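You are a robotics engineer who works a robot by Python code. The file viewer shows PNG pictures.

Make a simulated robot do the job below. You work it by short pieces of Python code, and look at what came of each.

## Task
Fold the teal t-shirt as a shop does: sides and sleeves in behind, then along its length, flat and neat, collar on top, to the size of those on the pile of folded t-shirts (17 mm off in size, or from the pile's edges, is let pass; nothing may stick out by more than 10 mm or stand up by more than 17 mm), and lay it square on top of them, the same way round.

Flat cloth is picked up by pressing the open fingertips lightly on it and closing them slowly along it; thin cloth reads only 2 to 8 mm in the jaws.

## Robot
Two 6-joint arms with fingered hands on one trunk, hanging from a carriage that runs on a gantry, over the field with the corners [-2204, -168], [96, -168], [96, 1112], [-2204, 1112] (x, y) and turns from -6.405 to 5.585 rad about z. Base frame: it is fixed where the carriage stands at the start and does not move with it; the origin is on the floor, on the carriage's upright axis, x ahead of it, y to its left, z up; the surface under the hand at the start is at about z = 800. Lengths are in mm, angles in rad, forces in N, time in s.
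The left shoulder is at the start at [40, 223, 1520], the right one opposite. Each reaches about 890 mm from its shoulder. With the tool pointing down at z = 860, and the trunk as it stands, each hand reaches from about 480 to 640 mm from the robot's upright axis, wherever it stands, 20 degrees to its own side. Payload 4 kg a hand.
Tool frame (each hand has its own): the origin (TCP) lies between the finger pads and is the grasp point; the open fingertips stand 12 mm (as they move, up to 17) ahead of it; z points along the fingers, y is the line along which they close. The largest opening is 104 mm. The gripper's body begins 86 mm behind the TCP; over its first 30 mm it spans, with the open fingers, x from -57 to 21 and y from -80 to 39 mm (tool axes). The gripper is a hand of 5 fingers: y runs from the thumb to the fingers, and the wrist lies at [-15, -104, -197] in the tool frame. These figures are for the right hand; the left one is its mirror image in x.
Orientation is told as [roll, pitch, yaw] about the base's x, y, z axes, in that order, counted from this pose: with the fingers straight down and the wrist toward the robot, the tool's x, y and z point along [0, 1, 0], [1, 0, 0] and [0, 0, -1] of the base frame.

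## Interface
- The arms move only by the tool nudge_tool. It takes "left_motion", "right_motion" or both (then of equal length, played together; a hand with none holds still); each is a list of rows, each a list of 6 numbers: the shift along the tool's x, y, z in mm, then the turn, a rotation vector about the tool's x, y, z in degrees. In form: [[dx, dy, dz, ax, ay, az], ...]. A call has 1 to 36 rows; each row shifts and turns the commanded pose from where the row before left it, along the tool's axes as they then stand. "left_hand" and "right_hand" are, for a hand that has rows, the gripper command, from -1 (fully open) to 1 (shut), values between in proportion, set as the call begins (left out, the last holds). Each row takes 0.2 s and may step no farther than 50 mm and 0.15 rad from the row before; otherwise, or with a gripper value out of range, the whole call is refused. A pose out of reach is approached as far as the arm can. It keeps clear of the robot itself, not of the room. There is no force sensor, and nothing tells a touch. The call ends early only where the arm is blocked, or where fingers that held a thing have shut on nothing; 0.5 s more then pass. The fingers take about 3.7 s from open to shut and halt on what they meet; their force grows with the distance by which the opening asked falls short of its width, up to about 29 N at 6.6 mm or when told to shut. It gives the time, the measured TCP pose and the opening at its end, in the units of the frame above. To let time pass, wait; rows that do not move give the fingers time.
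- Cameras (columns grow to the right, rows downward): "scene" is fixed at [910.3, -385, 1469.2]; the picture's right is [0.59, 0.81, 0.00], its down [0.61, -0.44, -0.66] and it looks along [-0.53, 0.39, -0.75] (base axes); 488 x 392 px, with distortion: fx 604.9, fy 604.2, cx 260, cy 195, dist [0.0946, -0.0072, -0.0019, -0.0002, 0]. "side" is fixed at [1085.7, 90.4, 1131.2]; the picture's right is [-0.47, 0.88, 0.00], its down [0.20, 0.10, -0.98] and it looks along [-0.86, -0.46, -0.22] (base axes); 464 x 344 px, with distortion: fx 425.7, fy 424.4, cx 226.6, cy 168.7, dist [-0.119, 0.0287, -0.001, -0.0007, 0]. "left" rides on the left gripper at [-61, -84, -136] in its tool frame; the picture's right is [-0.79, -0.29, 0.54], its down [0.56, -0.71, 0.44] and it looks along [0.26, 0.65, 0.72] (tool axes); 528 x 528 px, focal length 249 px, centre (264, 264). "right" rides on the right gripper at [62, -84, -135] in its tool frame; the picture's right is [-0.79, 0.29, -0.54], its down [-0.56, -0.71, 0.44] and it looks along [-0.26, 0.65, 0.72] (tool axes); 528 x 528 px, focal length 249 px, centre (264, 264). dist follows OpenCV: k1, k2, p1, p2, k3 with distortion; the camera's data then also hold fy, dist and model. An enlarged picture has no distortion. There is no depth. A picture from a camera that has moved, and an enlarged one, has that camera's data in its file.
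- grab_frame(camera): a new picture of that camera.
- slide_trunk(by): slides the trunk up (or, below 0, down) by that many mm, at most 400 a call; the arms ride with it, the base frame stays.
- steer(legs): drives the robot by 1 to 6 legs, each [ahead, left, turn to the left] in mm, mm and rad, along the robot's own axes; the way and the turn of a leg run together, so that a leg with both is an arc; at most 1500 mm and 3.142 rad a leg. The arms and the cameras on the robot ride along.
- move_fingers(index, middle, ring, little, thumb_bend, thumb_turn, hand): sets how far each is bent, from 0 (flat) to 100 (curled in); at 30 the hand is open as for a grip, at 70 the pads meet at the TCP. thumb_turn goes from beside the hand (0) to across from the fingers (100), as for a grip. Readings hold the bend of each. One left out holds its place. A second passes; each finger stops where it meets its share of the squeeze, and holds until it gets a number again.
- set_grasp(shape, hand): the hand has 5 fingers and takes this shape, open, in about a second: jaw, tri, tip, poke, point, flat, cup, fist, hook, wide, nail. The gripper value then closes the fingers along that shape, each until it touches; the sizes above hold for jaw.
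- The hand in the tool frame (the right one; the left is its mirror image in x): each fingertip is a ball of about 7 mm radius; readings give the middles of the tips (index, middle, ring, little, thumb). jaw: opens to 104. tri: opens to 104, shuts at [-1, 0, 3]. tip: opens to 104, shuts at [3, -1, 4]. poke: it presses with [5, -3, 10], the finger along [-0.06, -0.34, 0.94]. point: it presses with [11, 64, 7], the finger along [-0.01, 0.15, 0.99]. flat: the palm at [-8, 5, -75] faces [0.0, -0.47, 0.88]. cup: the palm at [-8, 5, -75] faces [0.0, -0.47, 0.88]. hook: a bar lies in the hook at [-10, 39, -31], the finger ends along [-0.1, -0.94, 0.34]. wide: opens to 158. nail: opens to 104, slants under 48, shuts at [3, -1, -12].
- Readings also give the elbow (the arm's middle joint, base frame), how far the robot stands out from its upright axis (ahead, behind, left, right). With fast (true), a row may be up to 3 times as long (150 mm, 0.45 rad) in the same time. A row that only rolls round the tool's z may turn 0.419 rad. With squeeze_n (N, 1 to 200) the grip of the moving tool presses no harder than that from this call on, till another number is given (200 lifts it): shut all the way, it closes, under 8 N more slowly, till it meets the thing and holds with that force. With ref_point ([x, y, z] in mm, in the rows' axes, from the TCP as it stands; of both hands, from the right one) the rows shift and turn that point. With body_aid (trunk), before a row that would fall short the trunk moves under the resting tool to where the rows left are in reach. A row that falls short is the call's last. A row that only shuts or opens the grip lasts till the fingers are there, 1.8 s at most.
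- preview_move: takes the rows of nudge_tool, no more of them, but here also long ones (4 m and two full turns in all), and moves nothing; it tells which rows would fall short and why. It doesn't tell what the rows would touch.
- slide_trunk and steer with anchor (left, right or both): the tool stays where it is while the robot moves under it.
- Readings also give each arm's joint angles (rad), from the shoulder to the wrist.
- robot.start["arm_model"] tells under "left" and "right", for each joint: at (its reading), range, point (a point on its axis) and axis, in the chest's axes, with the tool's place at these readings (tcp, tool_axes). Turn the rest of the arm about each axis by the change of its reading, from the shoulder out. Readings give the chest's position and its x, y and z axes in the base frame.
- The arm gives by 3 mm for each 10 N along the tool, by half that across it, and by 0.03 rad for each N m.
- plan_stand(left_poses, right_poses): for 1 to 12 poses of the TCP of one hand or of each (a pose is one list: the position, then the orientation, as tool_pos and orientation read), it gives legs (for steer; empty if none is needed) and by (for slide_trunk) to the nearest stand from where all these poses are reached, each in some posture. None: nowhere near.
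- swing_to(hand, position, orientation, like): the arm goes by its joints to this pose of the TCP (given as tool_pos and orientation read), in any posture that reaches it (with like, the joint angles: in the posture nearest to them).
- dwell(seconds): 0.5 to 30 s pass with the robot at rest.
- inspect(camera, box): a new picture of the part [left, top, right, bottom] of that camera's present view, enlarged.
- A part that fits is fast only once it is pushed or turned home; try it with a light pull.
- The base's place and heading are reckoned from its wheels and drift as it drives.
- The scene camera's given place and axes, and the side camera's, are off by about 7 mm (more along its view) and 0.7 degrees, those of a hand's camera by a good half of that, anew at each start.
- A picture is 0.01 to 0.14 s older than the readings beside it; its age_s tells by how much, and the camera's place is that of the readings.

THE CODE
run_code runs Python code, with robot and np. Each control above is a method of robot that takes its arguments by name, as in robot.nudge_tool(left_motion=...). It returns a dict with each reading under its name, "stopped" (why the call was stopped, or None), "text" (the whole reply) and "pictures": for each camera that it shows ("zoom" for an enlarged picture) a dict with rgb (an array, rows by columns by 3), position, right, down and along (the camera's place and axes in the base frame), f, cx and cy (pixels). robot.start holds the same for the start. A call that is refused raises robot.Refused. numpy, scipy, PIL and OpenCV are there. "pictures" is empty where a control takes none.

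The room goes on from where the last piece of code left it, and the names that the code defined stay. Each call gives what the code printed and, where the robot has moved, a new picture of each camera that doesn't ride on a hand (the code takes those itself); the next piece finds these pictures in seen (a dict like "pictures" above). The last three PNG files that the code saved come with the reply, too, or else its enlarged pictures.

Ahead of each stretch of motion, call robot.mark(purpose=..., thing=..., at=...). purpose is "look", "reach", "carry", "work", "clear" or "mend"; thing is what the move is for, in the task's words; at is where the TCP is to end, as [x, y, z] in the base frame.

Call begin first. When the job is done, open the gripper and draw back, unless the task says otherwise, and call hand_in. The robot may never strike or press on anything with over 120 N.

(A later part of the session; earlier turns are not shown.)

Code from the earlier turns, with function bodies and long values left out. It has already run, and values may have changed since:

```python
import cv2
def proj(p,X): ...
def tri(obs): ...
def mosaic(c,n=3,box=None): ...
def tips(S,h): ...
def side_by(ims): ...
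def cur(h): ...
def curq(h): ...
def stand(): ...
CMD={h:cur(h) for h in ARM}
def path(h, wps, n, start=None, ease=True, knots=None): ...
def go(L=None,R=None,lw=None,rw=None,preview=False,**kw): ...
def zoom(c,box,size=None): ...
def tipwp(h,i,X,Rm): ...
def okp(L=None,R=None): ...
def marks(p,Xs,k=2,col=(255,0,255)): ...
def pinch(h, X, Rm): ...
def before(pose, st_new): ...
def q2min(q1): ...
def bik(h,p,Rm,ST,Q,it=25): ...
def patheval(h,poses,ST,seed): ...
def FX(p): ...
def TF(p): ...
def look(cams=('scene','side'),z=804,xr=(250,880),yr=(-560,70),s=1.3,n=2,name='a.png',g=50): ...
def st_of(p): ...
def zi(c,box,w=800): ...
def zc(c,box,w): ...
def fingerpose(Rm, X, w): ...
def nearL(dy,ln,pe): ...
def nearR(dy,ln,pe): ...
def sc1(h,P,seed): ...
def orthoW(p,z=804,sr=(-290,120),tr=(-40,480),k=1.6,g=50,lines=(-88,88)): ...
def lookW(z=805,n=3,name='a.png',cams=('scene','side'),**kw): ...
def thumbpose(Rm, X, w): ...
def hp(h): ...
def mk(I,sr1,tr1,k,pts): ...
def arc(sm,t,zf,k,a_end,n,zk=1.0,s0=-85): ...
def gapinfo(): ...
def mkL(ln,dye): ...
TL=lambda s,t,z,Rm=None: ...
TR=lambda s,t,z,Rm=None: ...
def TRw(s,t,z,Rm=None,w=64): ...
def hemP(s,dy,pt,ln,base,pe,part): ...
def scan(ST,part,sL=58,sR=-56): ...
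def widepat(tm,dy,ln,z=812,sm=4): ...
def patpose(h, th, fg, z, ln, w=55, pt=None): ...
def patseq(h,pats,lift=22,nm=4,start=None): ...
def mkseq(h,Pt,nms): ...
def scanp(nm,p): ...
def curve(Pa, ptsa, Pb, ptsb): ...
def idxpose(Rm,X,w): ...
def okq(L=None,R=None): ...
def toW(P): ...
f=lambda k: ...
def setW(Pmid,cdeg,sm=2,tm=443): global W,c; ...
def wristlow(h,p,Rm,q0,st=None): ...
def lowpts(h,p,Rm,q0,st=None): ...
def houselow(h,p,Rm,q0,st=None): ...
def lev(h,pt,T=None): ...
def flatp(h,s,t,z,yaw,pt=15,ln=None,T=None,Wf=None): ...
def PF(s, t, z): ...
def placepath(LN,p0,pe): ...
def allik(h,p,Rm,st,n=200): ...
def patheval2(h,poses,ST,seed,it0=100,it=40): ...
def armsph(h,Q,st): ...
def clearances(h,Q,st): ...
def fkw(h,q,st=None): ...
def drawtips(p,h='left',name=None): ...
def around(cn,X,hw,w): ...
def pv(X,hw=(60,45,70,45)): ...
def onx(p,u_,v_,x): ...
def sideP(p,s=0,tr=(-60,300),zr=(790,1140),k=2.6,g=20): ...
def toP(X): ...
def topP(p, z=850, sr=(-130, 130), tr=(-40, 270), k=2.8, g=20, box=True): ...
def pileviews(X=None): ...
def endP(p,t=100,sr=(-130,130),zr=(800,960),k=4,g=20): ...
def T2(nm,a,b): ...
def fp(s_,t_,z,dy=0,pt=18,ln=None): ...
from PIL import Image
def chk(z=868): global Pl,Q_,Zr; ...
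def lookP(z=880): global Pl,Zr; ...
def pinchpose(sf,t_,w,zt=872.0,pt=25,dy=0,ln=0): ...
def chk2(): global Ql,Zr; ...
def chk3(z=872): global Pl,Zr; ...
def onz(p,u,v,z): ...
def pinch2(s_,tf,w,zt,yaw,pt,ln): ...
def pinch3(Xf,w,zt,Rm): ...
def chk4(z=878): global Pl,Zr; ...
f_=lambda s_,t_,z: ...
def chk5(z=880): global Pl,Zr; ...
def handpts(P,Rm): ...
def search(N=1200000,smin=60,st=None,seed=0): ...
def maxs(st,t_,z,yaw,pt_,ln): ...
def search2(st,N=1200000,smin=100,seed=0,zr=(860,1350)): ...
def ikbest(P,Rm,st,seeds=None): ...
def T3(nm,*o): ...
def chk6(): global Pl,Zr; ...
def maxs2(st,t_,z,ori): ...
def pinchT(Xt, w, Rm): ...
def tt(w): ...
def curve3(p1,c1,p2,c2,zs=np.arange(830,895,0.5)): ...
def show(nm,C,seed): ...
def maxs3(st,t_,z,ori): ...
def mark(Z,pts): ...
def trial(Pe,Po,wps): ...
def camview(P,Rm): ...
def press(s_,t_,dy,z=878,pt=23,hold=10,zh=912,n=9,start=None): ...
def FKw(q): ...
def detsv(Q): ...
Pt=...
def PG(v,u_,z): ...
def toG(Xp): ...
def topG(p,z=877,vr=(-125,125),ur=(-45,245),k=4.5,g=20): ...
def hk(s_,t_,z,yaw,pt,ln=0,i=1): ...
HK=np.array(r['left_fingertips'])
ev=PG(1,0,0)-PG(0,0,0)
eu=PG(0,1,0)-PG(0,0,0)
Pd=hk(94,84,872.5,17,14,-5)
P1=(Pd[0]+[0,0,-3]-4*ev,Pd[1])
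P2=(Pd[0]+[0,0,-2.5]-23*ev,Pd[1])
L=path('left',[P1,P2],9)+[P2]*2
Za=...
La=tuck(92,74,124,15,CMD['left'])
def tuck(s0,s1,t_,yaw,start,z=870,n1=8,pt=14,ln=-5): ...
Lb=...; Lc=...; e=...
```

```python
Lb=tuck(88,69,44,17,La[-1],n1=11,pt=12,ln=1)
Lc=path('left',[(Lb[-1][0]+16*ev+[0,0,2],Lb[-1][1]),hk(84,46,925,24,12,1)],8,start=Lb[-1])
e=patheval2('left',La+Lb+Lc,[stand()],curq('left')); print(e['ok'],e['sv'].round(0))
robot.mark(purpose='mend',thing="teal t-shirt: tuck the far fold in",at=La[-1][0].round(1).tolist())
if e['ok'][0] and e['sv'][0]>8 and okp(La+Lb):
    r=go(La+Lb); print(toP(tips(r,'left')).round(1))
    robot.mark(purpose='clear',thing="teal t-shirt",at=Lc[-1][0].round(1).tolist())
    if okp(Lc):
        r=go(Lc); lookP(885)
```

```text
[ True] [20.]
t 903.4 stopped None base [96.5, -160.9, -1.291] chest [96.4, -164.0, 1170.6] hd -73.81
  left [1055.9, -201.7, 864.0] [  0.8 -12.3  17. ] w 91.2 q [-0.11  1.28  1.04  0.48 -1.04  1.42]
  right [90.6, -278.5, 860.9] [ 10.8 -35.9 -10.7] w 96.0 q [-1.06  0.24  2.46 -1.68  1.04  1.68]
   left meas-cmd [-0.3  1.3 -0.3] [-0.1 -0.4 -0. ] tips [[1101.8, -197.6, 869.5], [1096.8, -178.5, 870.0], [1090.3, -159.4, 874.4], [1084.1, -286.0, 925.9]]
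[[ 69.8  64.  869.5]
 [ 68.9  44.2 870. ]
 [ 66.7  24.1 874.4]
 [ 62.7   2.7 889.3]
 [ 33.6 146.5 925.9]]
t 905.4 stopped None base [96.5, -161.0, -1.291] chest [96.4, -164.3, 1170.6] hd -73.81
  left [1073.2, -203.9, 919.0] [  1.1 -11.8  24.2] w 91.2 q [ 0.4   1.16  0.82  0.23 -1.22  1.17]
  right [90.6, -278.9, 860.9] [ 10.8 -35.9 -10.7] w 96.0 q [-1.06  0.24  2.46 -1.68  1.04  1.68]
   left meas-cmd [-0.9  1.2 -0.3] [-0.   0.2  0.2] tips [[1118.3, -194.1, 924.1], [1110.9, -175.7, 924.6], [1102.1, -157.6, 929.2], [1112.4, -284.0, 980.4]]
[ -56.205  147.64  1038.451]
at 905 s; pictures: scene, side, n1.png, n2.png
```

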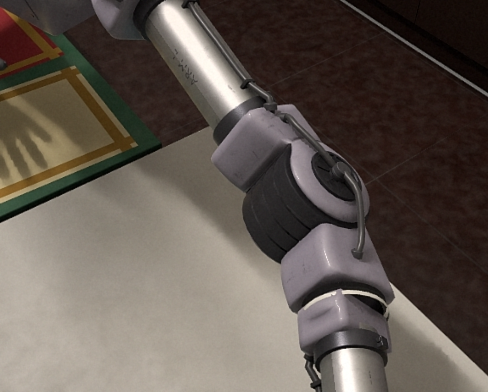

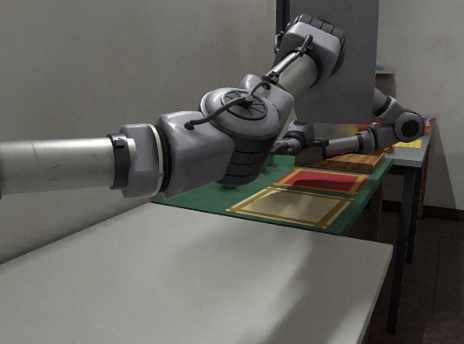

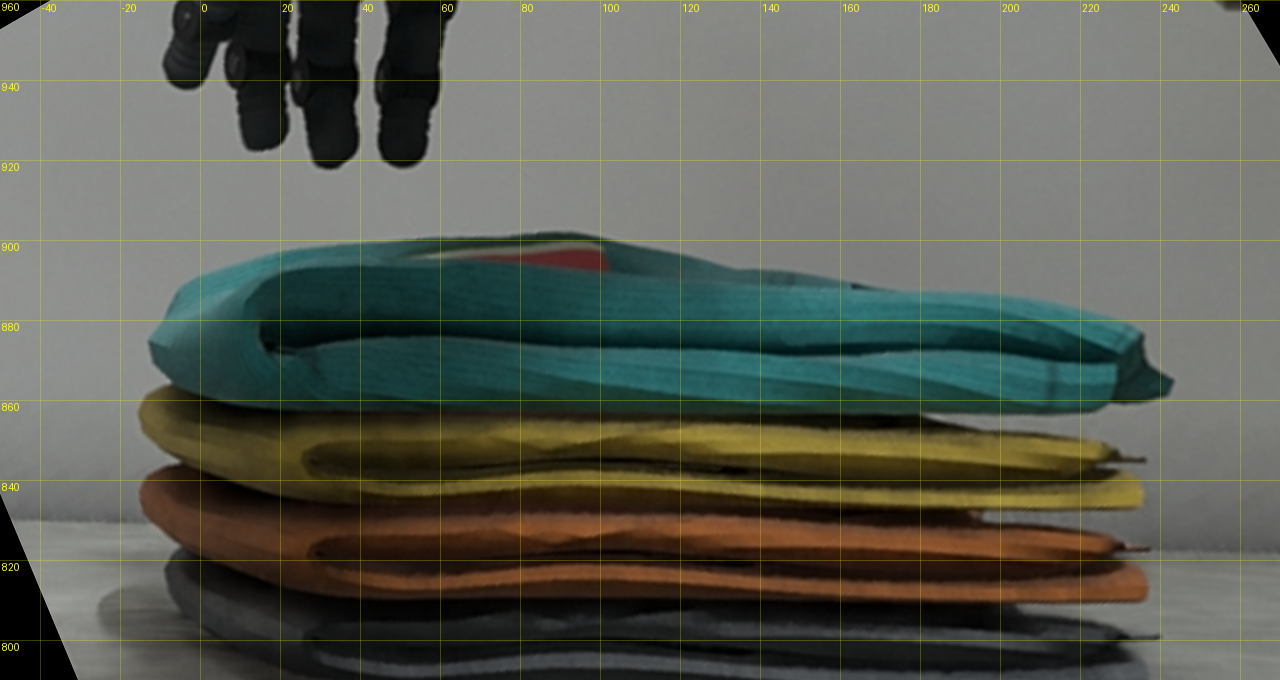

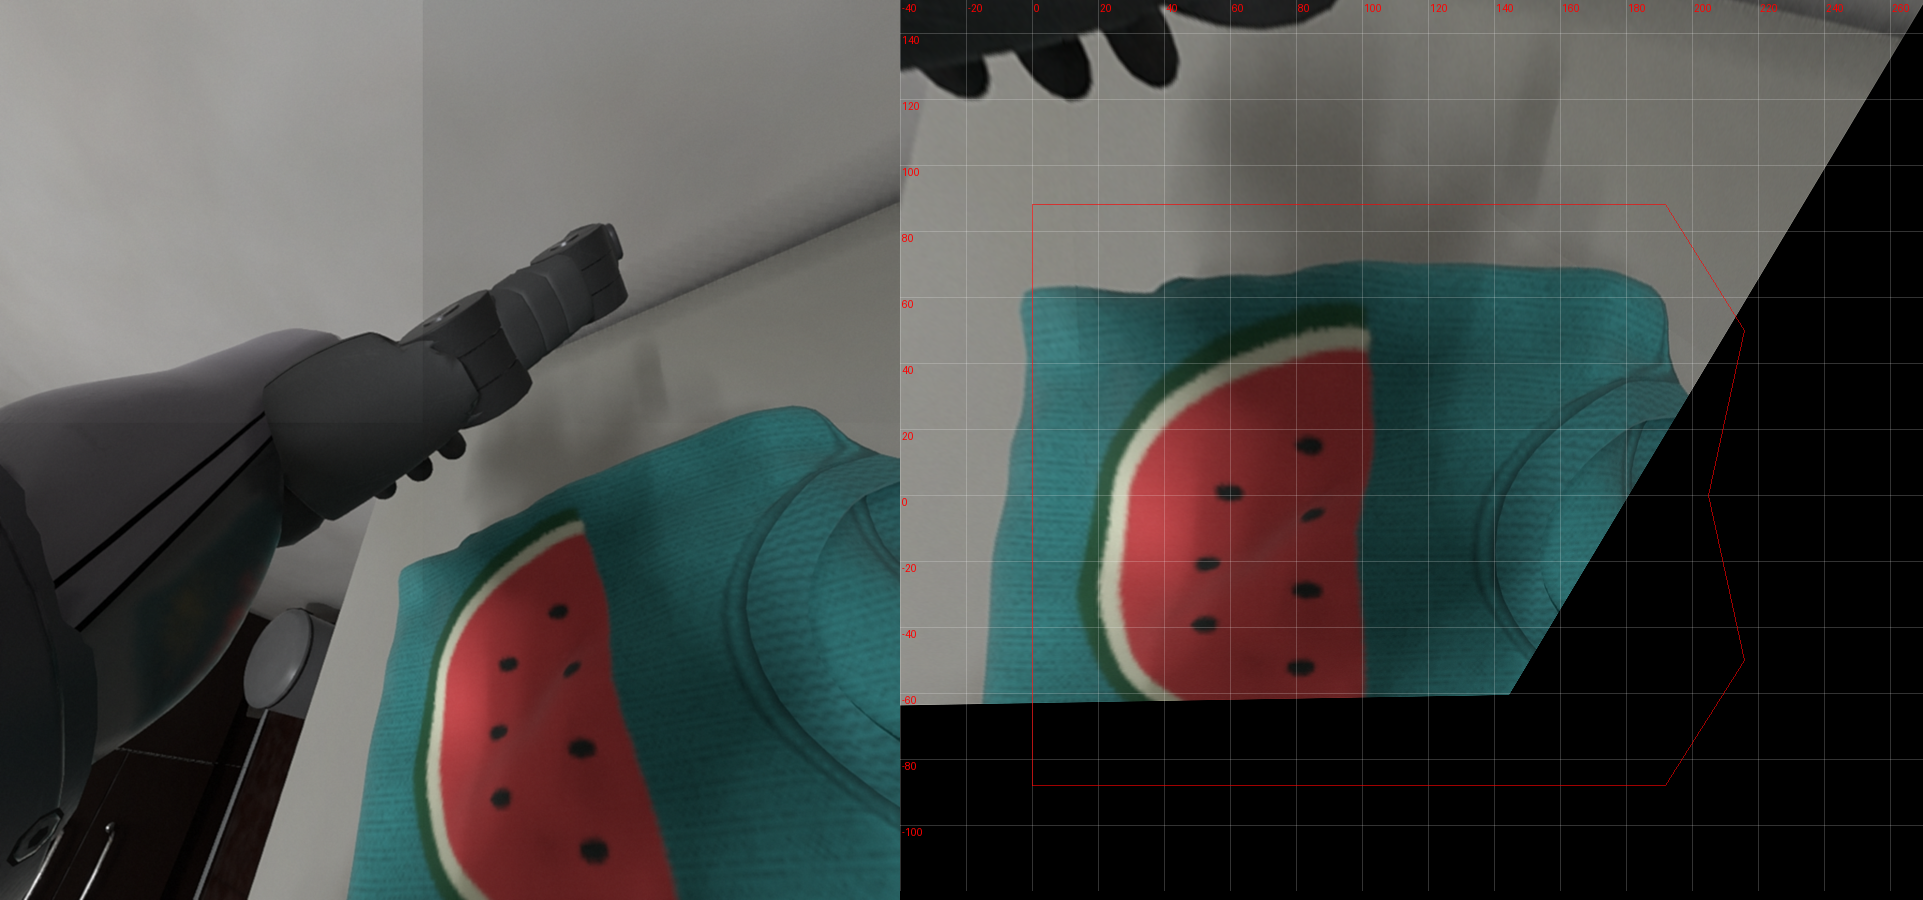

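```python
for yaw in (45,60,75,90,105):
  for pt,ln in ((10,0),(25,0),(10,-12),(25,-12),(0,10),(-10,0),(-10,-12)):
    A=hk(-50,-34,877,yaw,pt,ln); Hh=hk(-45,-36,925,yaw,pt,ln); B=hk(-50,-16,877,yaw,pt,ln)
    Lq=path('left',[Hh,A,B],20)
    e=patheval2('left',Lq,[stand()],curq('left'))
    if e['ok'][0] and e['sv'][0]>8: print(yaw,pt,ln,e['sv'].round(0),e['marg'].round(2),e['Q'][-1,0].round(2),toP(B[0]+HK@B[1].T).round(0)[:4].tolist())
```

```text
75 10 0 [12.] [0.04] [ 0.57  0.96  0.75 -0.02 -1.86  1.83] [[-33.0, -6.0, 877.0], [-50.0, -16.0, 877.0], [-68.0, -25.0, 881.0], [-89.0, -34.0, 896.0]]
75 25 0 [21.] [0.12] [ 0.73  0.83  0.44 -0.44 -1.74  1.85] [[-33.0, -6.0, 877.0], [-50.0, -16.0, 877.0], [-69.0, -24.0, 881.0], [-91.0, -30.0, 894.0]]
90 10 -12 [18.] [0.06] [ 0.67  0.93  0.62 -0.13 -1.82  2.1 ] [[-31.0, -10.0, 881.0], [-50.0, -16.0, 877.0], [-70.0, -21.0, 877.0], [-95.0, -26.0, 886.0]]
90 -10 0 [10.] [0.09] [ 0.91  1.04  0.43  0.11 -1.78  1.9 ] [[-31.0, -11.0, 877.0], [-50.0, -16.0, 877.0], [-69.0, -21.0, 881.0], [-91.0, -30.0, 895.0]]
105 -10 -12 [16.] [0.06] [ 0.71  1.06  0.63  0.24 -1.85  2.33] [[-31.0, -17.0, 881.0], [-50.0, -16.0, 877.0], [-71.0, -15.0, 877.0], [-96.0, -17.0, 886.0]]
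at 905 s; pictures: none, as the robot has not moved
```

```python
best=None
for yaw,pt,ln in ((100,5,-12),(98,8,-14),(96,8,-12),(100,0,-12),(102,4,-15)):
    A=hk(-54,-33,876,yaw,pt,ln); Hh=hk(-48,-35,922,yaw,pt,ln); B=hk(-54,-16.5,876,yaw,pt,ln)
    M=hk(15,0,930,60,10,-6)
    Lq=path('left',[M,Hh,A],22)+path('left',[B],5,start=A)
    e=patheval2('left',Lq,[stand()],curq('left'))
    print(yaw,pt,ln,e['ok'],e['sv'].round(0),e['marg'].round(2),e['Q'][-1,0].round(2),toP(B[0]+HK@B[1].T).round(0)[:4].tolist(), min((p+HK@Rm.T)[:,2].min() for p,Rm in Lq[:16]).round(0))
```

```text
100 5 -12 [False] [0.] [0.1] [ 1.08  0.91  0.13 -0.33 -1.65  2.22] [[-35.0, -14.0, 880.0], [-54.0, -17.0, 876.0], [-75.0, -18.0, 876.0], [-100.0, -19.0, 885.0]] 924.0
98 8 -14 [ True] [14.] [0.1] [ 0.88  0.9   0.36 -0.25 -1.75  2.2 ] [[-35.0, -14.0, 881.0], [-54.0, -17.0, 876.0], [-75.0, -19.0, 875.0], [-100.0, -20.0, 884.0]] 924.0
96 8 -12 [ True] [14.] [0.1] [ 0.88  0.9   0.38 -0.24 -1.75  2.16] [[-35.0, -13.0, 880.0], [-54.0, -17.0, 876.0], [-74.0, -19.0, 876.0], [-99.0, -22.0, 885.0]] 924.0
100 0 -12 [ True] [17.] [0.07] [ 0.82  0.96  0.5  -0.04 -1.81  2.21] [[-35.0, -15.0, 880.0], [-54.0, -17.0, 876.0], [-75.0, -18.0, 876.0], [-100.0, -20.0, 885.0]] 924.0
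102 4 -15 [ True] [10.] [0.11] [ 0.94  0.92  0.32 -0.22 -1.73  2.26] [[-35.0, -15.0, 881.0], [-54.0, -17.0, 876.0], [-75.0, -17.0, 875.0], [-100.0, -18.0, 883.0]] 923.0
at 905 s; pictures: none, as the robot has not moved
```

```python
yaw,pt,ln=101,0,-12
A=hk(-66,-33,876,yaw,pt,ln); Hh=hk(-60,-35,920,yaw,pt,ln); B=hk(-65.5,-15,876,yaw,pt,ln); M=hk(10,0,930,60,8,-6)
Lq=path('left',[M,Hh,A],24); Lp=path('left',[B],6,start=A)+[B]*2
e=patheval2('left',Lq+Lp,[stand()],curq('left')); print(e['ok'],e['sv'].round(0),e['marg'].round(2),toP(B[0]+HK@B[1].T).round(0).tolist())
print([toP(p+HK@Rm.T)[1].round(0).tolist() for p,Rm in Lq[::2]])
robot.mark(purpose='work',thing="teal t-shirt: pat the fold end in line with the pile",at=B[0].round(1).tolist())
if e['ok'][0] and e['sv'][0]>8 and okp(Lq+Lp):
    r=go(Lq); print(toP(tips(r,'left')).round(1))
    Zr=around('right',PF(0,100,870),42,1500); sideP(Zr,tr=(-60,260),zr=(790,960),k=4).save('n1.png')
    Pl=TF(mosaic('left',2)); Image.fromarray(Pl['rgb']).save('n2.png')
```

```text
[ True] [22.] [0.] [[-46.0, -14.0, 880.0], [-65.0, -15.0, 876.0], [-86.0, -16.0, 876.0], [-111.0, -17.0, 885.0], [19.0, 21.0, 962.0]]
[[80.0, 43.0, 926.0], [68.0, 36.0, 927.0], [55.0, 27.0, 929.0], [40.0, 18.0, 930.0], [23.0, 8.0, 931.0], [6.0, -2.0, 930.0], [-12.0, -14.0, 928.0], [-30.0, -25.0, 926.0], [-46.0, -32.0, 923.0], [-59.0, -35.0, 920.0], [-63.0, -35.0, 908.0], [-65.0, -34.0, 885.0]]
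t 910.7 stopped None base [96.5, -160.9, -1.291] chest [96.4, -164.0, 1170.6] hd -73.81
  left [965.3, -174.0, 882.1] [-12.   -0.3 101.1] w 91.2 q [ 0.53  1.05  0.79  0.23 -1.96  2.33]
  right [90.6, -278.4, 860.9] [ 10.8 -35.9 -10.7] w 96.0 q [-1.06  0.24  2.46 -1.68  1.04  1.68]
   left meas-cmd [-0.9  1.3 -0. ] [0.3 0.1 0.1] tips [[966.6, -127.7, 880.3], [947.4, -130.5, 876.2], [927.1, -134.1, 876.1], [1034.4, -145.1, 960.3]]
[[ -47.4  -33.2  880.3]
 [ -66.7  -34.5  876.2]
 [ -87.4  -35.3  876.1]
 [-111.8  -36.8  886. ]
 [  15.1   -1.7  960.3]]
at 911 s; pictures: scene, side, n1.png, n2.png
```

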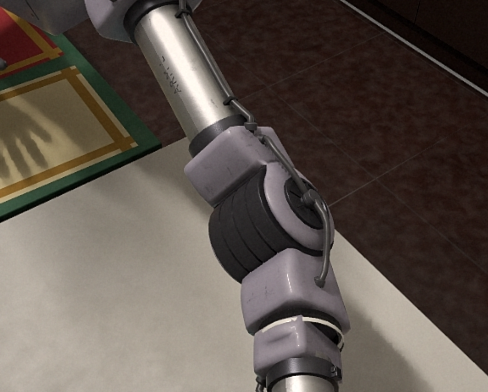

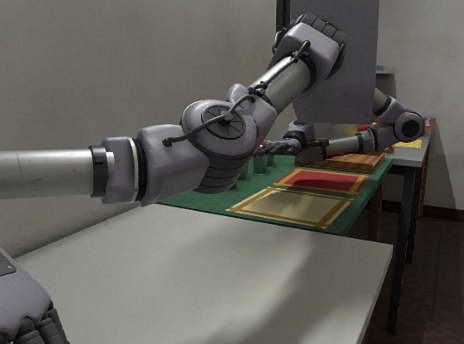

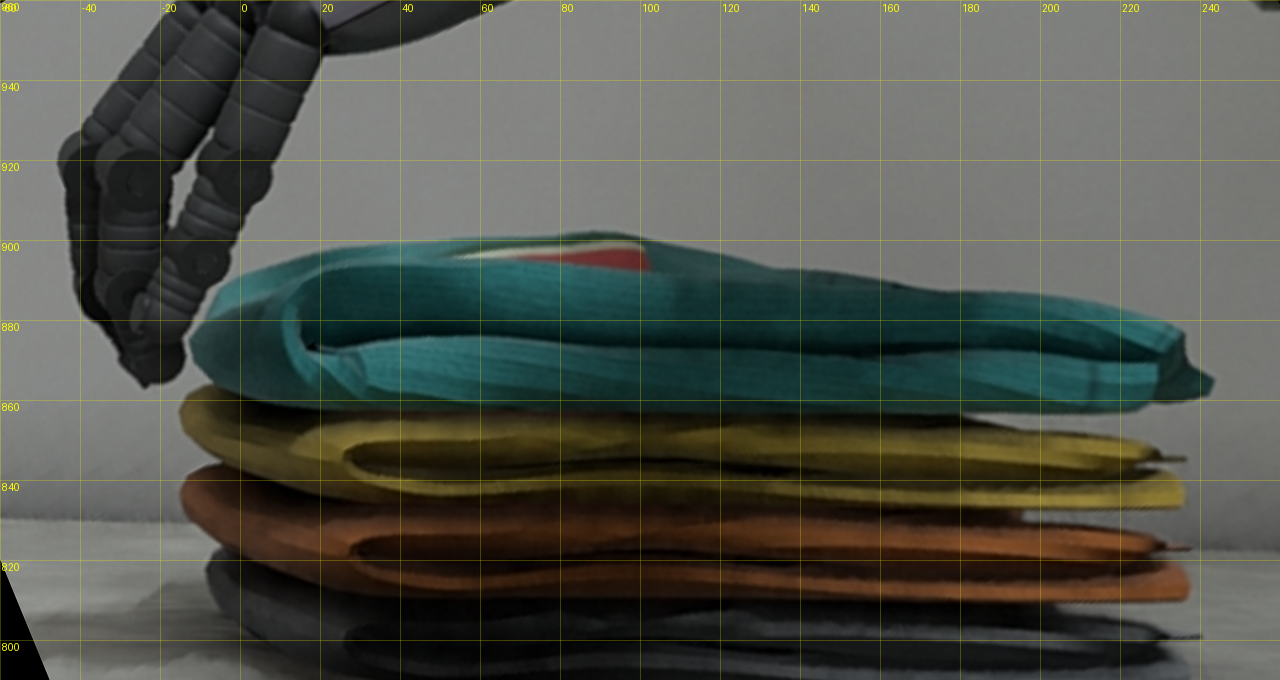

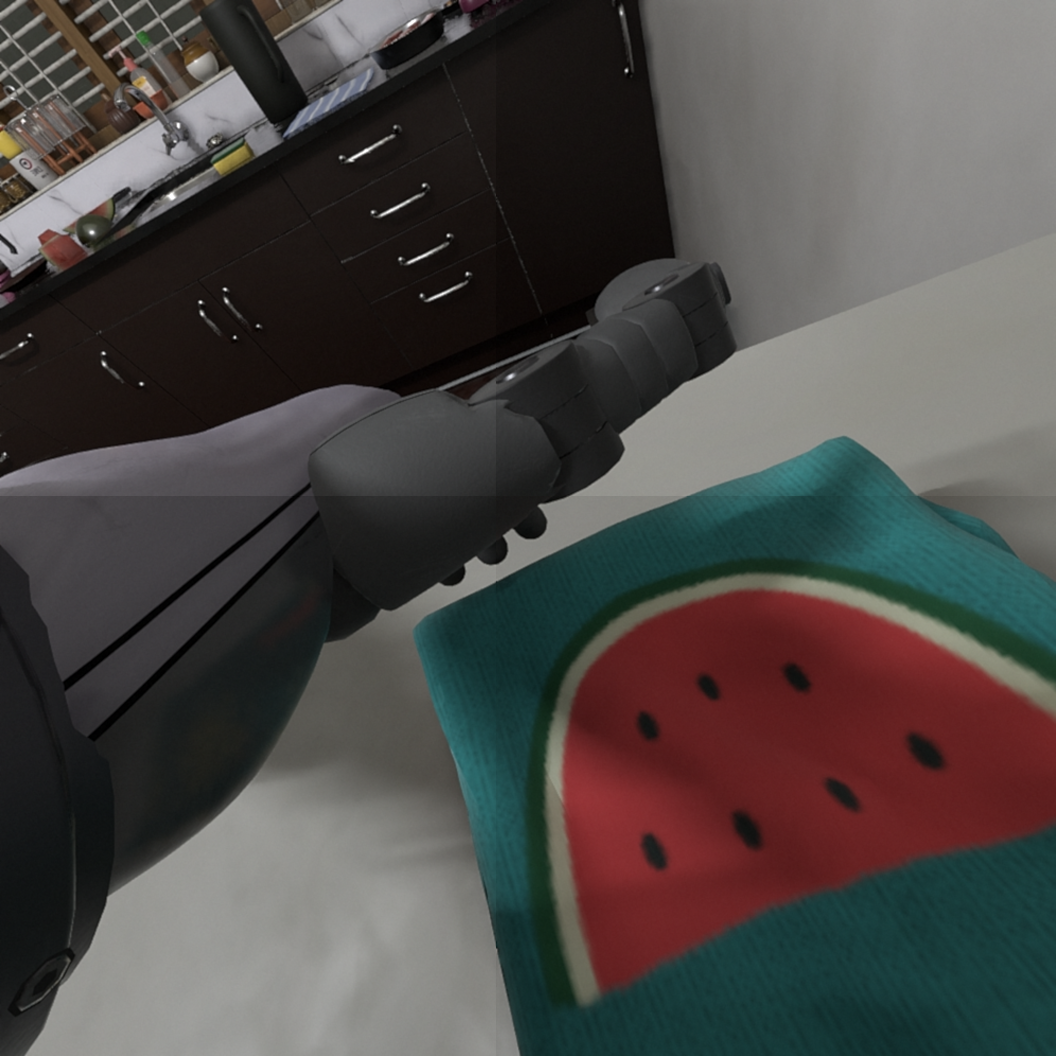

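```python
Pf0=Pl
if okp(Lp):
    r=go(Lp); print(toP(tips(r,'left')).round(1))
    Zr=around('right',PF(0,100,870),42,1500); sideP(Zr,tr=(-60,260),zr=(790,960),k=4).save('n1.png')
    Pl=TF(mosaic('left',2)); print(toP(Pl['position'])); side_by([topG(Pf0,882,ur=(-45,140),k=4),topG(Pl,882,ur=(-45,140),k=4)]).save('n2.png')
```

```text
t 912.3 stopped None base [96.5, -160.9, -1.291] chest [96.4, -164.0, 1170.6] hd -73.81
  left [969.5, -191.2, 882.5] [-12.   -0.3 101.1] w 91.2 q [ 0.7   0.98  0.65  0.06 -1.91  2.27]
  right [90.5, -278.4, 860.9] [ 10.8 -35.9 -10.7] w 96.0 q [-1.06  0.24  2.46 -1.68  1.04  1.68]
   left meas-cmd [-1.1  1.6  0.4] [0.3 0.1 0.1] tips [[970.8, -144.9, 880.7], [951.6, -147.7, 876.6], [931.3, -151.3, 876.5], [1038.6, -162.3, 960.7]]
[[ -47.   -15.5  880.7]
 [ -66.3  -16.8  876.6]
 [ -86.9  -17.6  876.5]
 [-111.4  -19.1  886.4]
 [  15.6   16.   960.7]]
[ -32.073  116.431 1032.131]
at 912 s; pictures: scene, side, n1.png, n2.png
```

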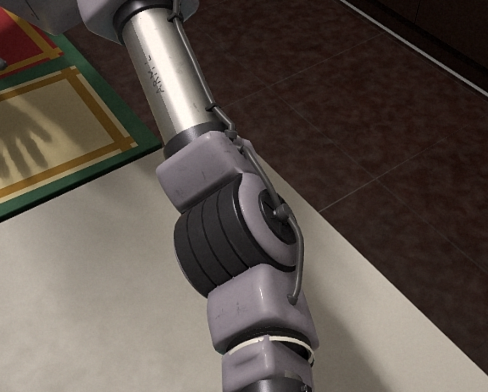

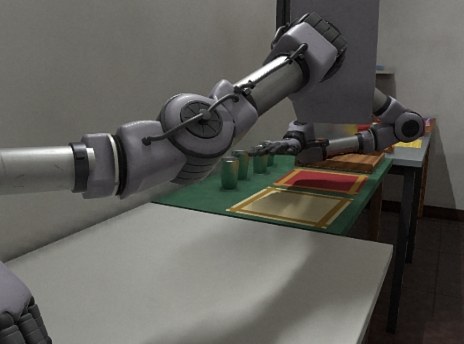

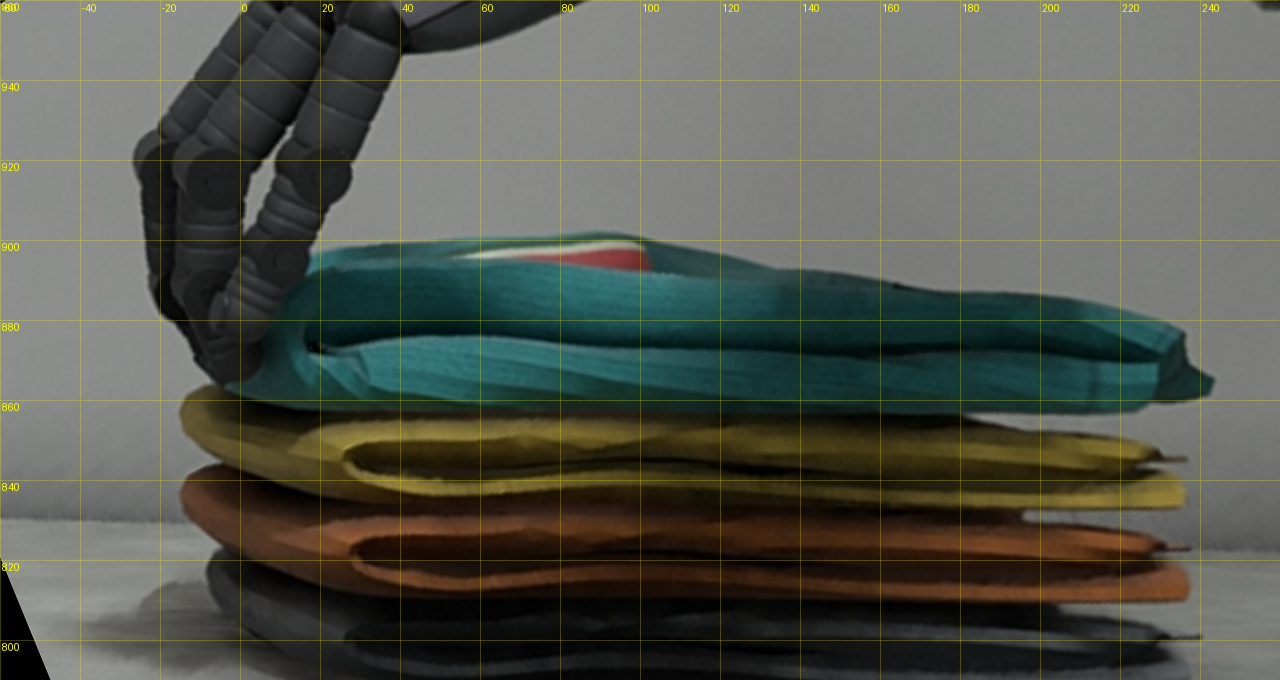

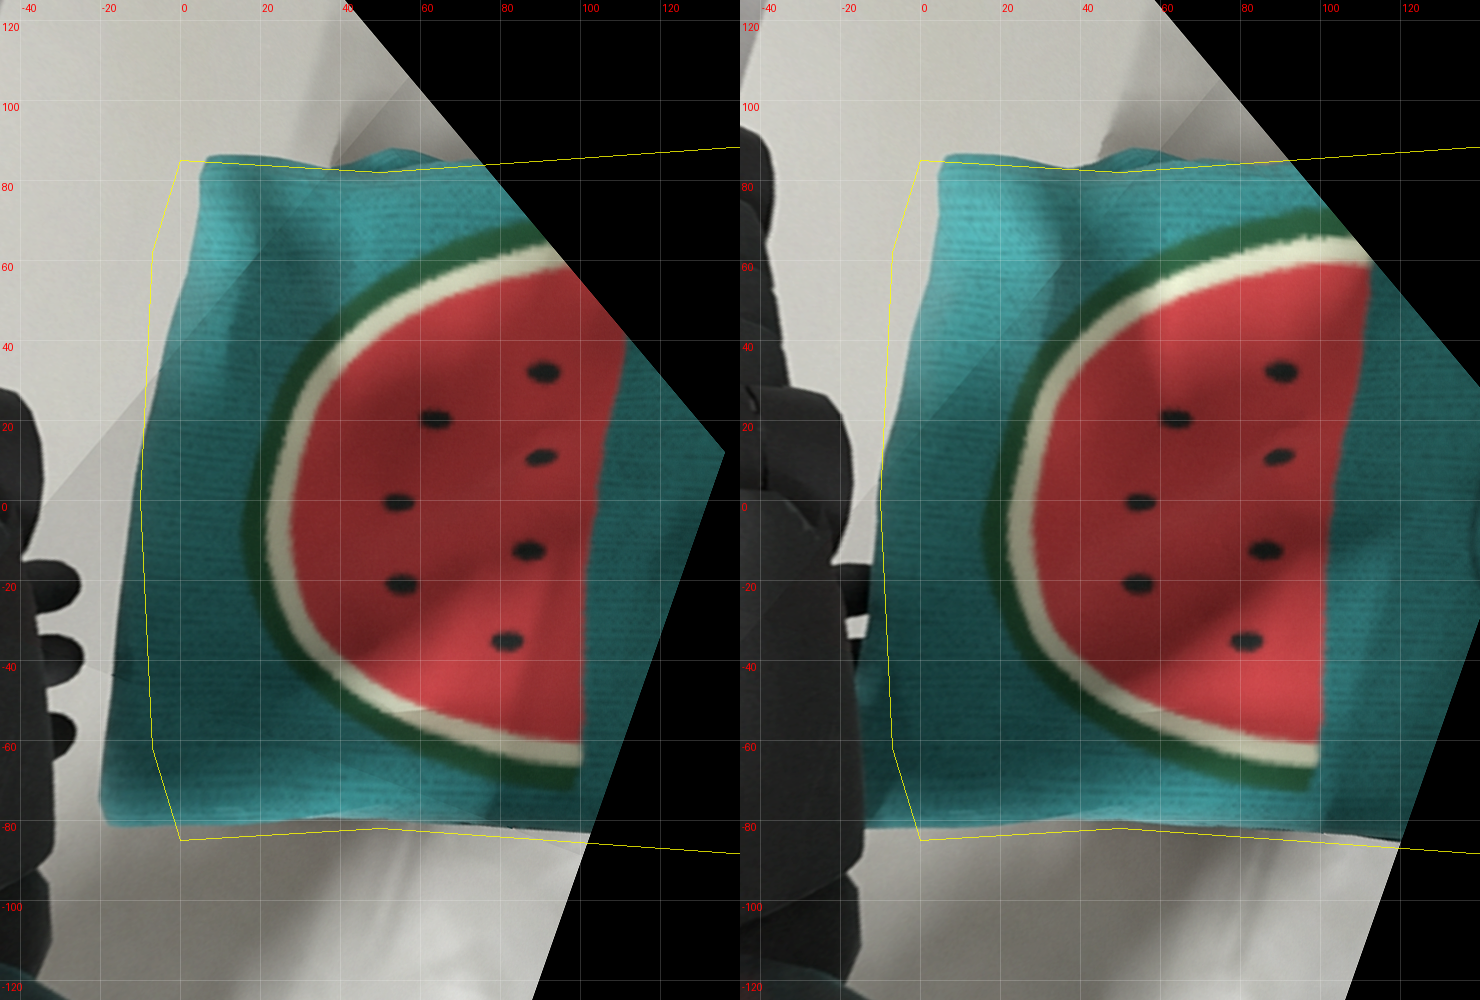

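```python
print(toP(CMD['left'][0]).round(1), toP(cur('left')[0]).round(1))
B2=(CMD['left'][0]+7*eu,CMD['left'][1])
Lp=path('left',[B2],4)+[B2]*2
e=patheval2('left',Lp,[stand()],curq('left')); print(e['ok'],e['sv'].round(0),e['marg'].round(2))
robot.mark(purpose='work',thing="teal t-shirt: pat the fold end in line with the pile",at=B2[0].round(1).tolist())
if e['ok'][0] and okp(Lp):
    r=go(Lp); print(toP(tips(r,'left')).round(1))
    Zr=around('right',PF(0,100,870),42,1500); sideP(Zr,tr=(-60,260),zr=(790,960),k=4).save('n1.png')
    Pl=TF(mosaic('left',2)); side_by([topG(Pf0,882,ur=(-45,140),k=4),topG(Pl,882,ur=(-45,140),k=4)]).save('n2.png')
```

```text
[-57.4  31.3 882.1] [-58.1  29.5 882.5]
[ True] [20.] [0.11]
t 913.6 stopped None base [96.5, -160.9, -1.291] chest [96.4, -163.9, 1170.6] hd -73.81
  left [971.2, -197.6, 882.1] [-12.   -0.3 101.1] w 91.2 q [ 0.77  0.96  0.58 -0.   -1.88  2.26]
  right [90.5, -278.4, 860.9] [ 10.8 -35.9 -10.7] w 96.0 q [-1.06  0.24  2.46 -1.68  1.04  1.68]
   left meas-cmd [-1.4  1.9 -0. ] [0.3 0.1 0.1] tips [[972.5, -151.3, 880.3], [953.3, -154.1, 876.2], [933.0, -157.7, 876.1], [1040.3, -168.7, 960.3]]
[[ -46.7   -8.9  880.3]
 [ -66.   -10.2  876.2]
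 [ -86.6  -11.   876.1]
 [-111.1  -12.5  886. ]
 [  15.9   22.6  960.3]]
at 914 s; pictures: scene, side, n1.png, n2.png
```

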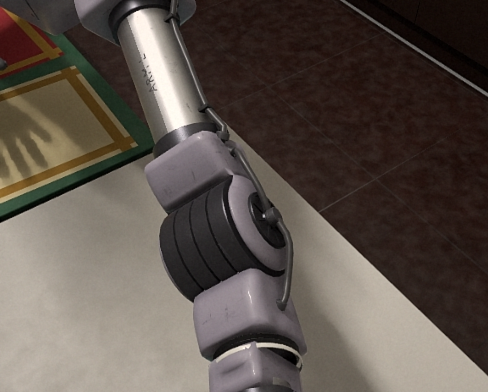

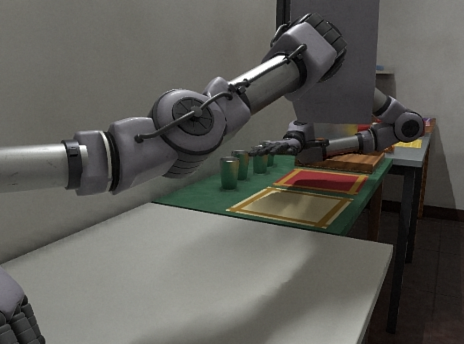

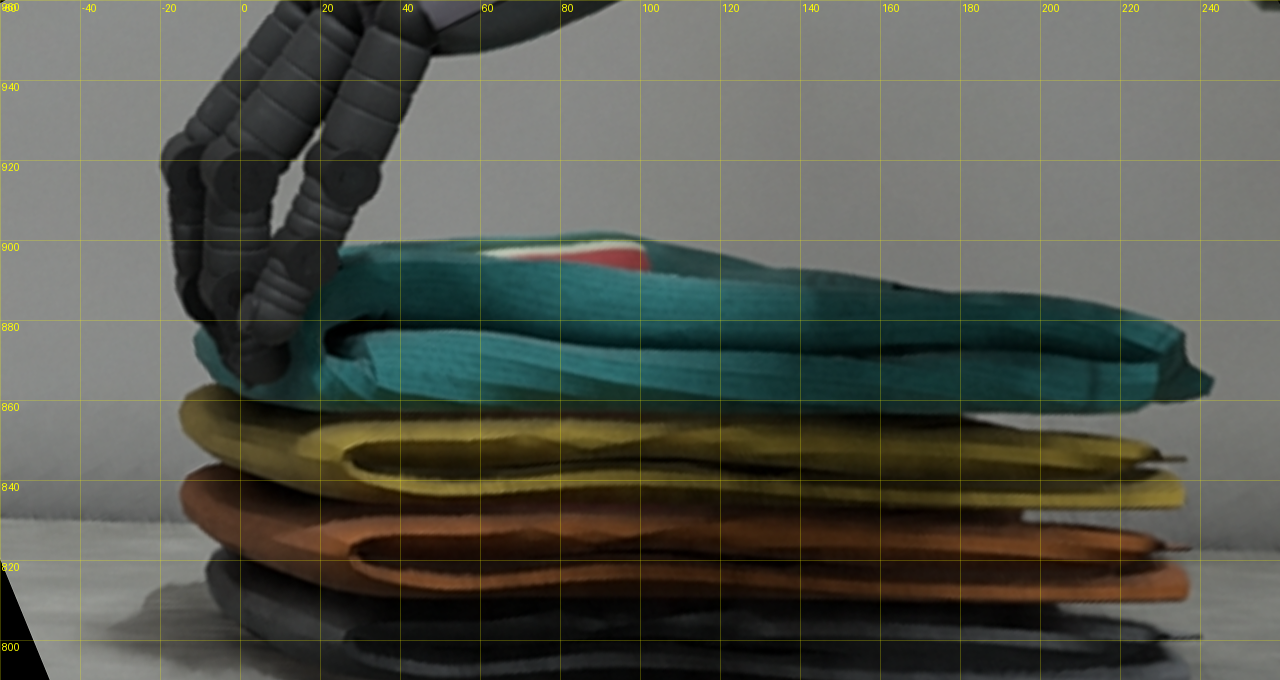

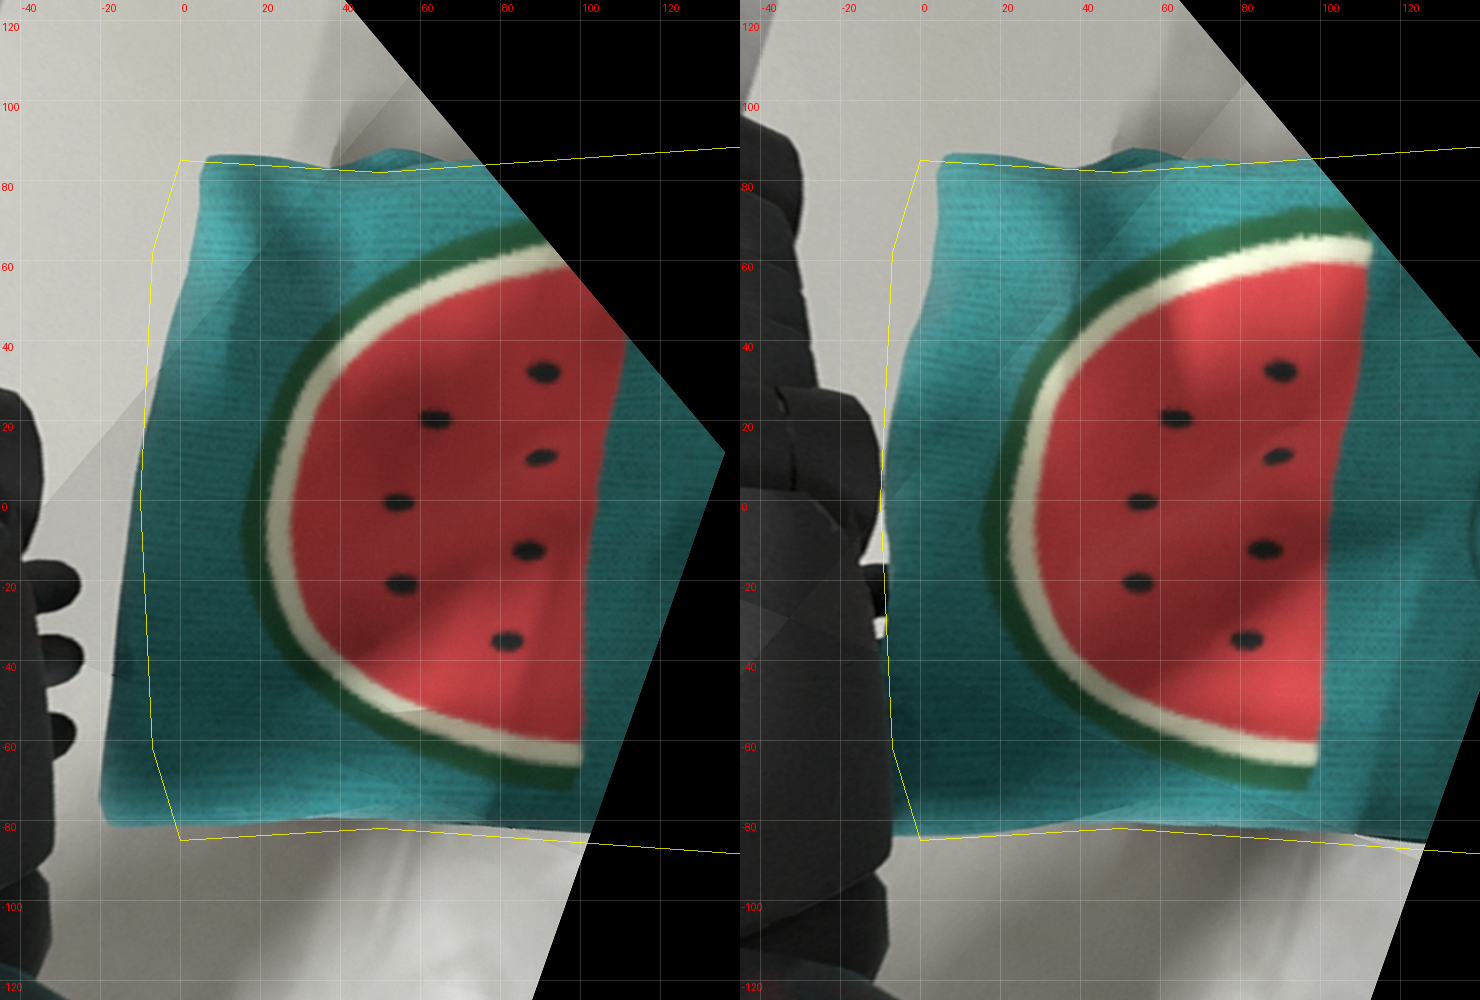

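```python
Rb=CMD['left'][1]
Lr=path('left',[(B2[0]-14*eu+[0,0,2],Rb),(B2[0]-16*eu+10*ev+[0,0,50],Rb)],8)
e=patheval2('left',Lr,[stand()],curq('left')); qa=e['Q'][-1,0]; print(e['ok'],e['sv'].round(0),e['marg'].round(2),qa.round(2))
qb=np.array([1.27,1.19,0.57,0.04,-1.74,1.78])
u=np.linspace(0,1,15)[1:]; u=0.55*u+0.45*(3*u**2-2*u**3)
Pw,Rw,sv=FKw(qa+(qb-qa)*u[:,None]); print(sv.round(0),(Pw[0]-Lr[-1][0]).round(1),[toP(p+HK@Rm.T)[1].round(0).tolist() for p,Rm in list(zip(Pw,Rw))[::3]])
L=Lr+list(zip(Pw,Rw))
robot.mark(purpose='look',thing="teal t-shirt: its edges against the pile's",at=L[-1][0].round(1).tolist())
if e['ok'][0] and sv.min()>8 and okp(L):
    r=go(L)
    Pt0=Pt; Pt=TF(mosaic('left',4,box=[140,210,500,528])); print(toP(Pt['position']))
    topG(Pt).save('n1.png')
    Zr=around('right',PF(0,110,870),40,1500); sideP(Zr,tr=(-50,270),zr=(790,960),k=4).save('n2.png')
```

```text
[ True] [22.] [0.04] [ 0.79  1.02  0.64 -0.   -1.95  2.18]
[21. 21. 20. 19. 18. 17. 17. 16. 15. 14. 13. 13. 12. 12.] [ 3.8 -1.6  6.7] [[-52.0, -22.0, 932.0], [-35.0, -14.0, 957.0], [-14.0, -8.0, 988.0], [5.0, -8.0, 1020.0], [20.0, -12.0, 1043.0]]
t 918.6 stopped None base [96.5, -160.9, -1.291] chest [96.4, -164.2, 1170.6] hd -73.81
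  left [1041.3, -170.4, 1074.1] [-20.3  24.9  82.1] w 91.2 q [ 1.22  1.21  0.61  0.09 -1.76  1.8 ]
  right [90.5, -278.7, 860.9] [ 10.8 -35.9 -10.7] w 96.0 q [-1.06  0.24  2.46 -1.68  1.04  1.68]
   left meas-cmd [-1.2  1.3  0.1] [-0.2 -0.1  0.2] tips [[1057.2, -131.4, 1054.6], [1038.5, -131.0, 1048.0], [1018.2, -129.1, 1045.0], [1109.1, -128.3, 1147.3]]
[  17.621   39.52  1247.976]
at 919 s; pictures: scene, side, n1.png, n2.png
```

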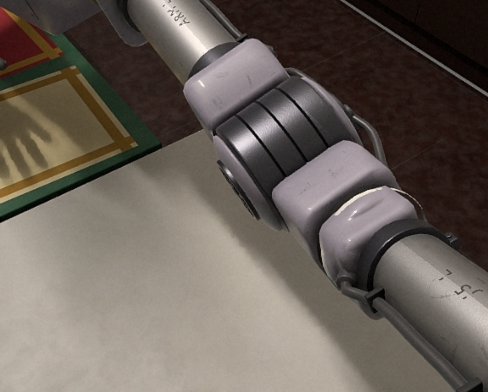

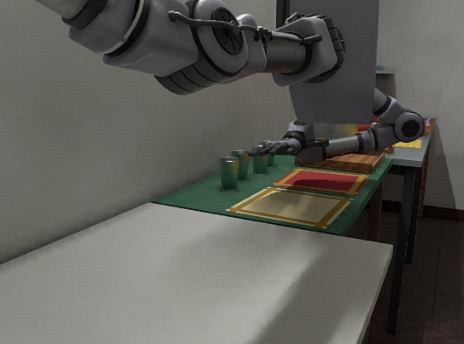

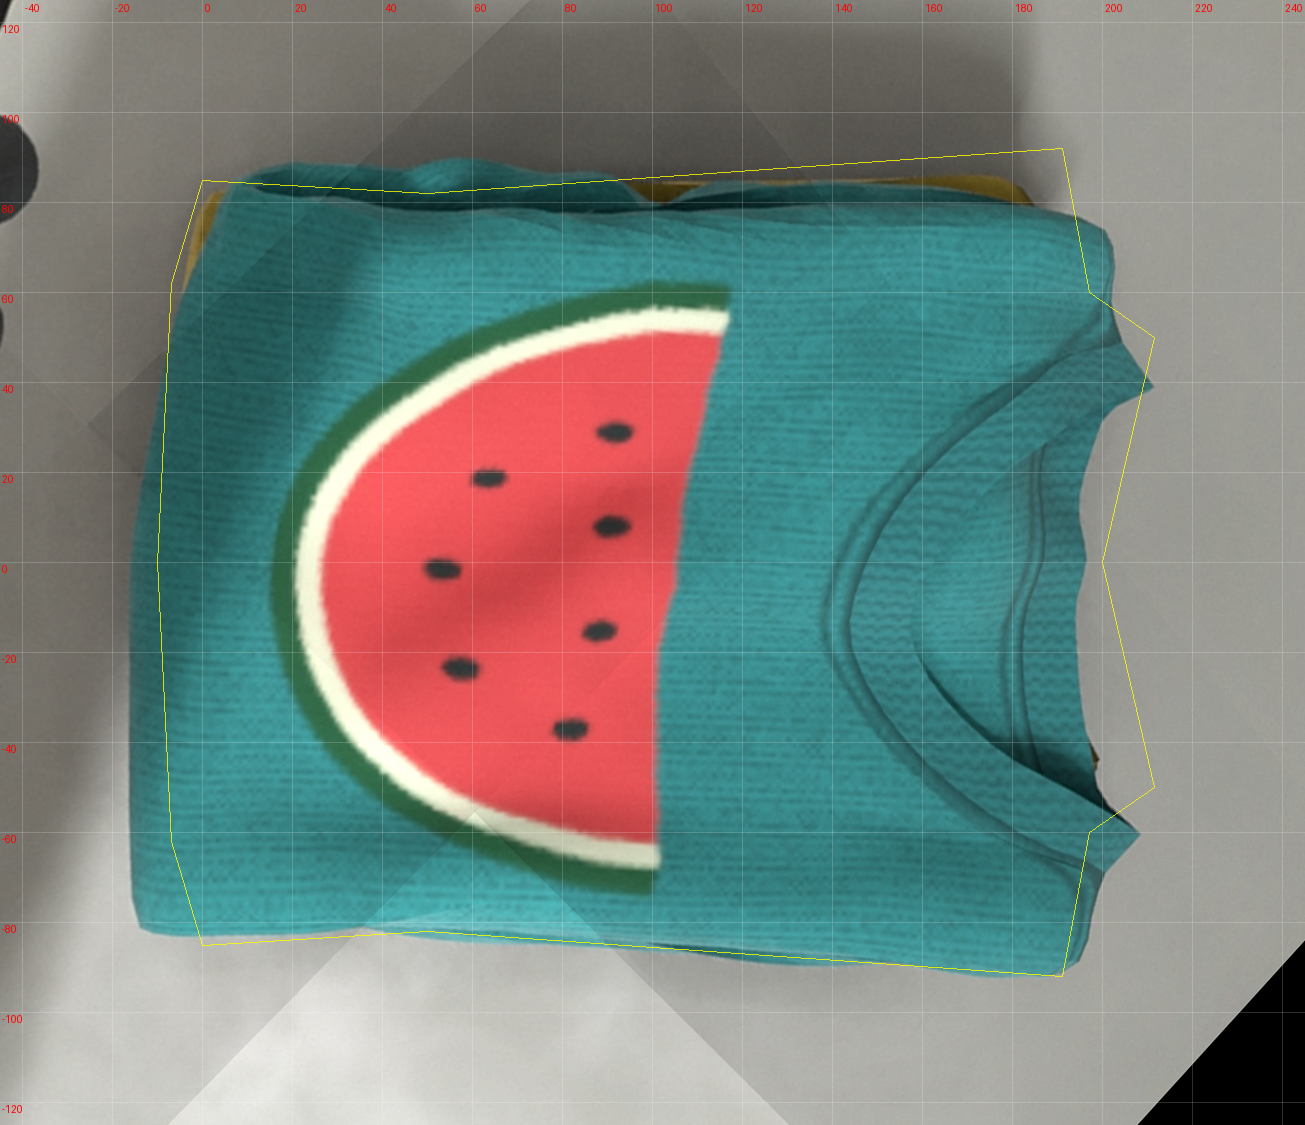

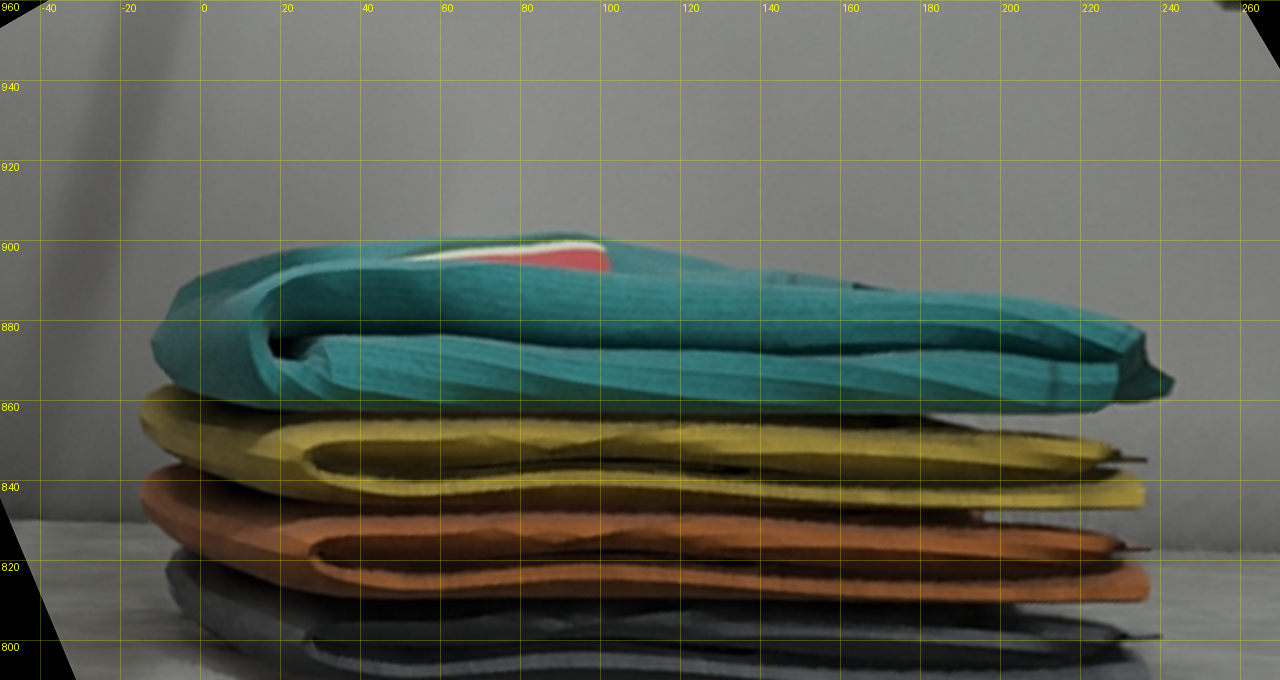

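```python
SA=[(91.5,29),(63.5,18.7),(91,8),(53.3,-1.5),(88.3,-15.3),(57.3,-23.7),(81.7,-37),(117,61),(101,-67.5)]
SB=[(90,32),(64,20.3),(89.5,11),(55.5,-0.3),(86.3,-12.3),(54.5,-20.7),(81.7,-35),(111.5,73),(99.3,-66)]
for (u1,v1),(u2,v2) in zip(SA,SB):
    a=proj(Pt,PG(v1,u1,877)); b=proj(Pl,PG(v2,u2,882))
    X,e=tri([(Pt,a[0],a[1]),(Pl,b[0],b[1])]); print(toG(toP(X)).round(1),e)
# outline of the teal in the pile's frame
rgb=Pt['rgb'].astype(int); vs=np.arange(125,-125,-0.5); us=np.arange(-45,245,0.5); T_,S_=np.meshgrid(us,vs); O=PG(0,0,876)
uv=proj(Pt,O+S_[...,None]*ev+T_[...,None]*eu).astype(np.float32); G=cv2.remap(np.ascontiguousarray(Pt['rgb']),uv[...,0]-0.5,uv[...,1]-0.5,cv2.INTER_LINEAR).astype(int)
m=(G[...,1]>G[...,0]+12)&(G[...,2]>G[...,0]+12)
print('v',S_[m].min(),S_[m].max(),'u',T_[m].min(),T_[m].max())
```

```text
[ 29.8  90.7 887.3] [0.7 0.7]
[ 19.6  63.6 882.2] [0.8 0.8]
[  9.5  90.2 887.1] [0.8 0.8]
[ -0.6  53.6 878.5] [0.8 0.8]
[-13.1  87.3 887.5] [0.7 0.7]
[-21.2  57.1 888.1] [0.7 0.7]
[-35.6  81.4 881.3] [0.5 0.5]
[ 59.8 112.5 903.3] [0.8 0.8]
[-65.1  99.8 884.9] [0.1 0.1]
v -92.5 90.0 u -16.5 211.5
at 919 s; pictures: none, as the robot has not moved
```

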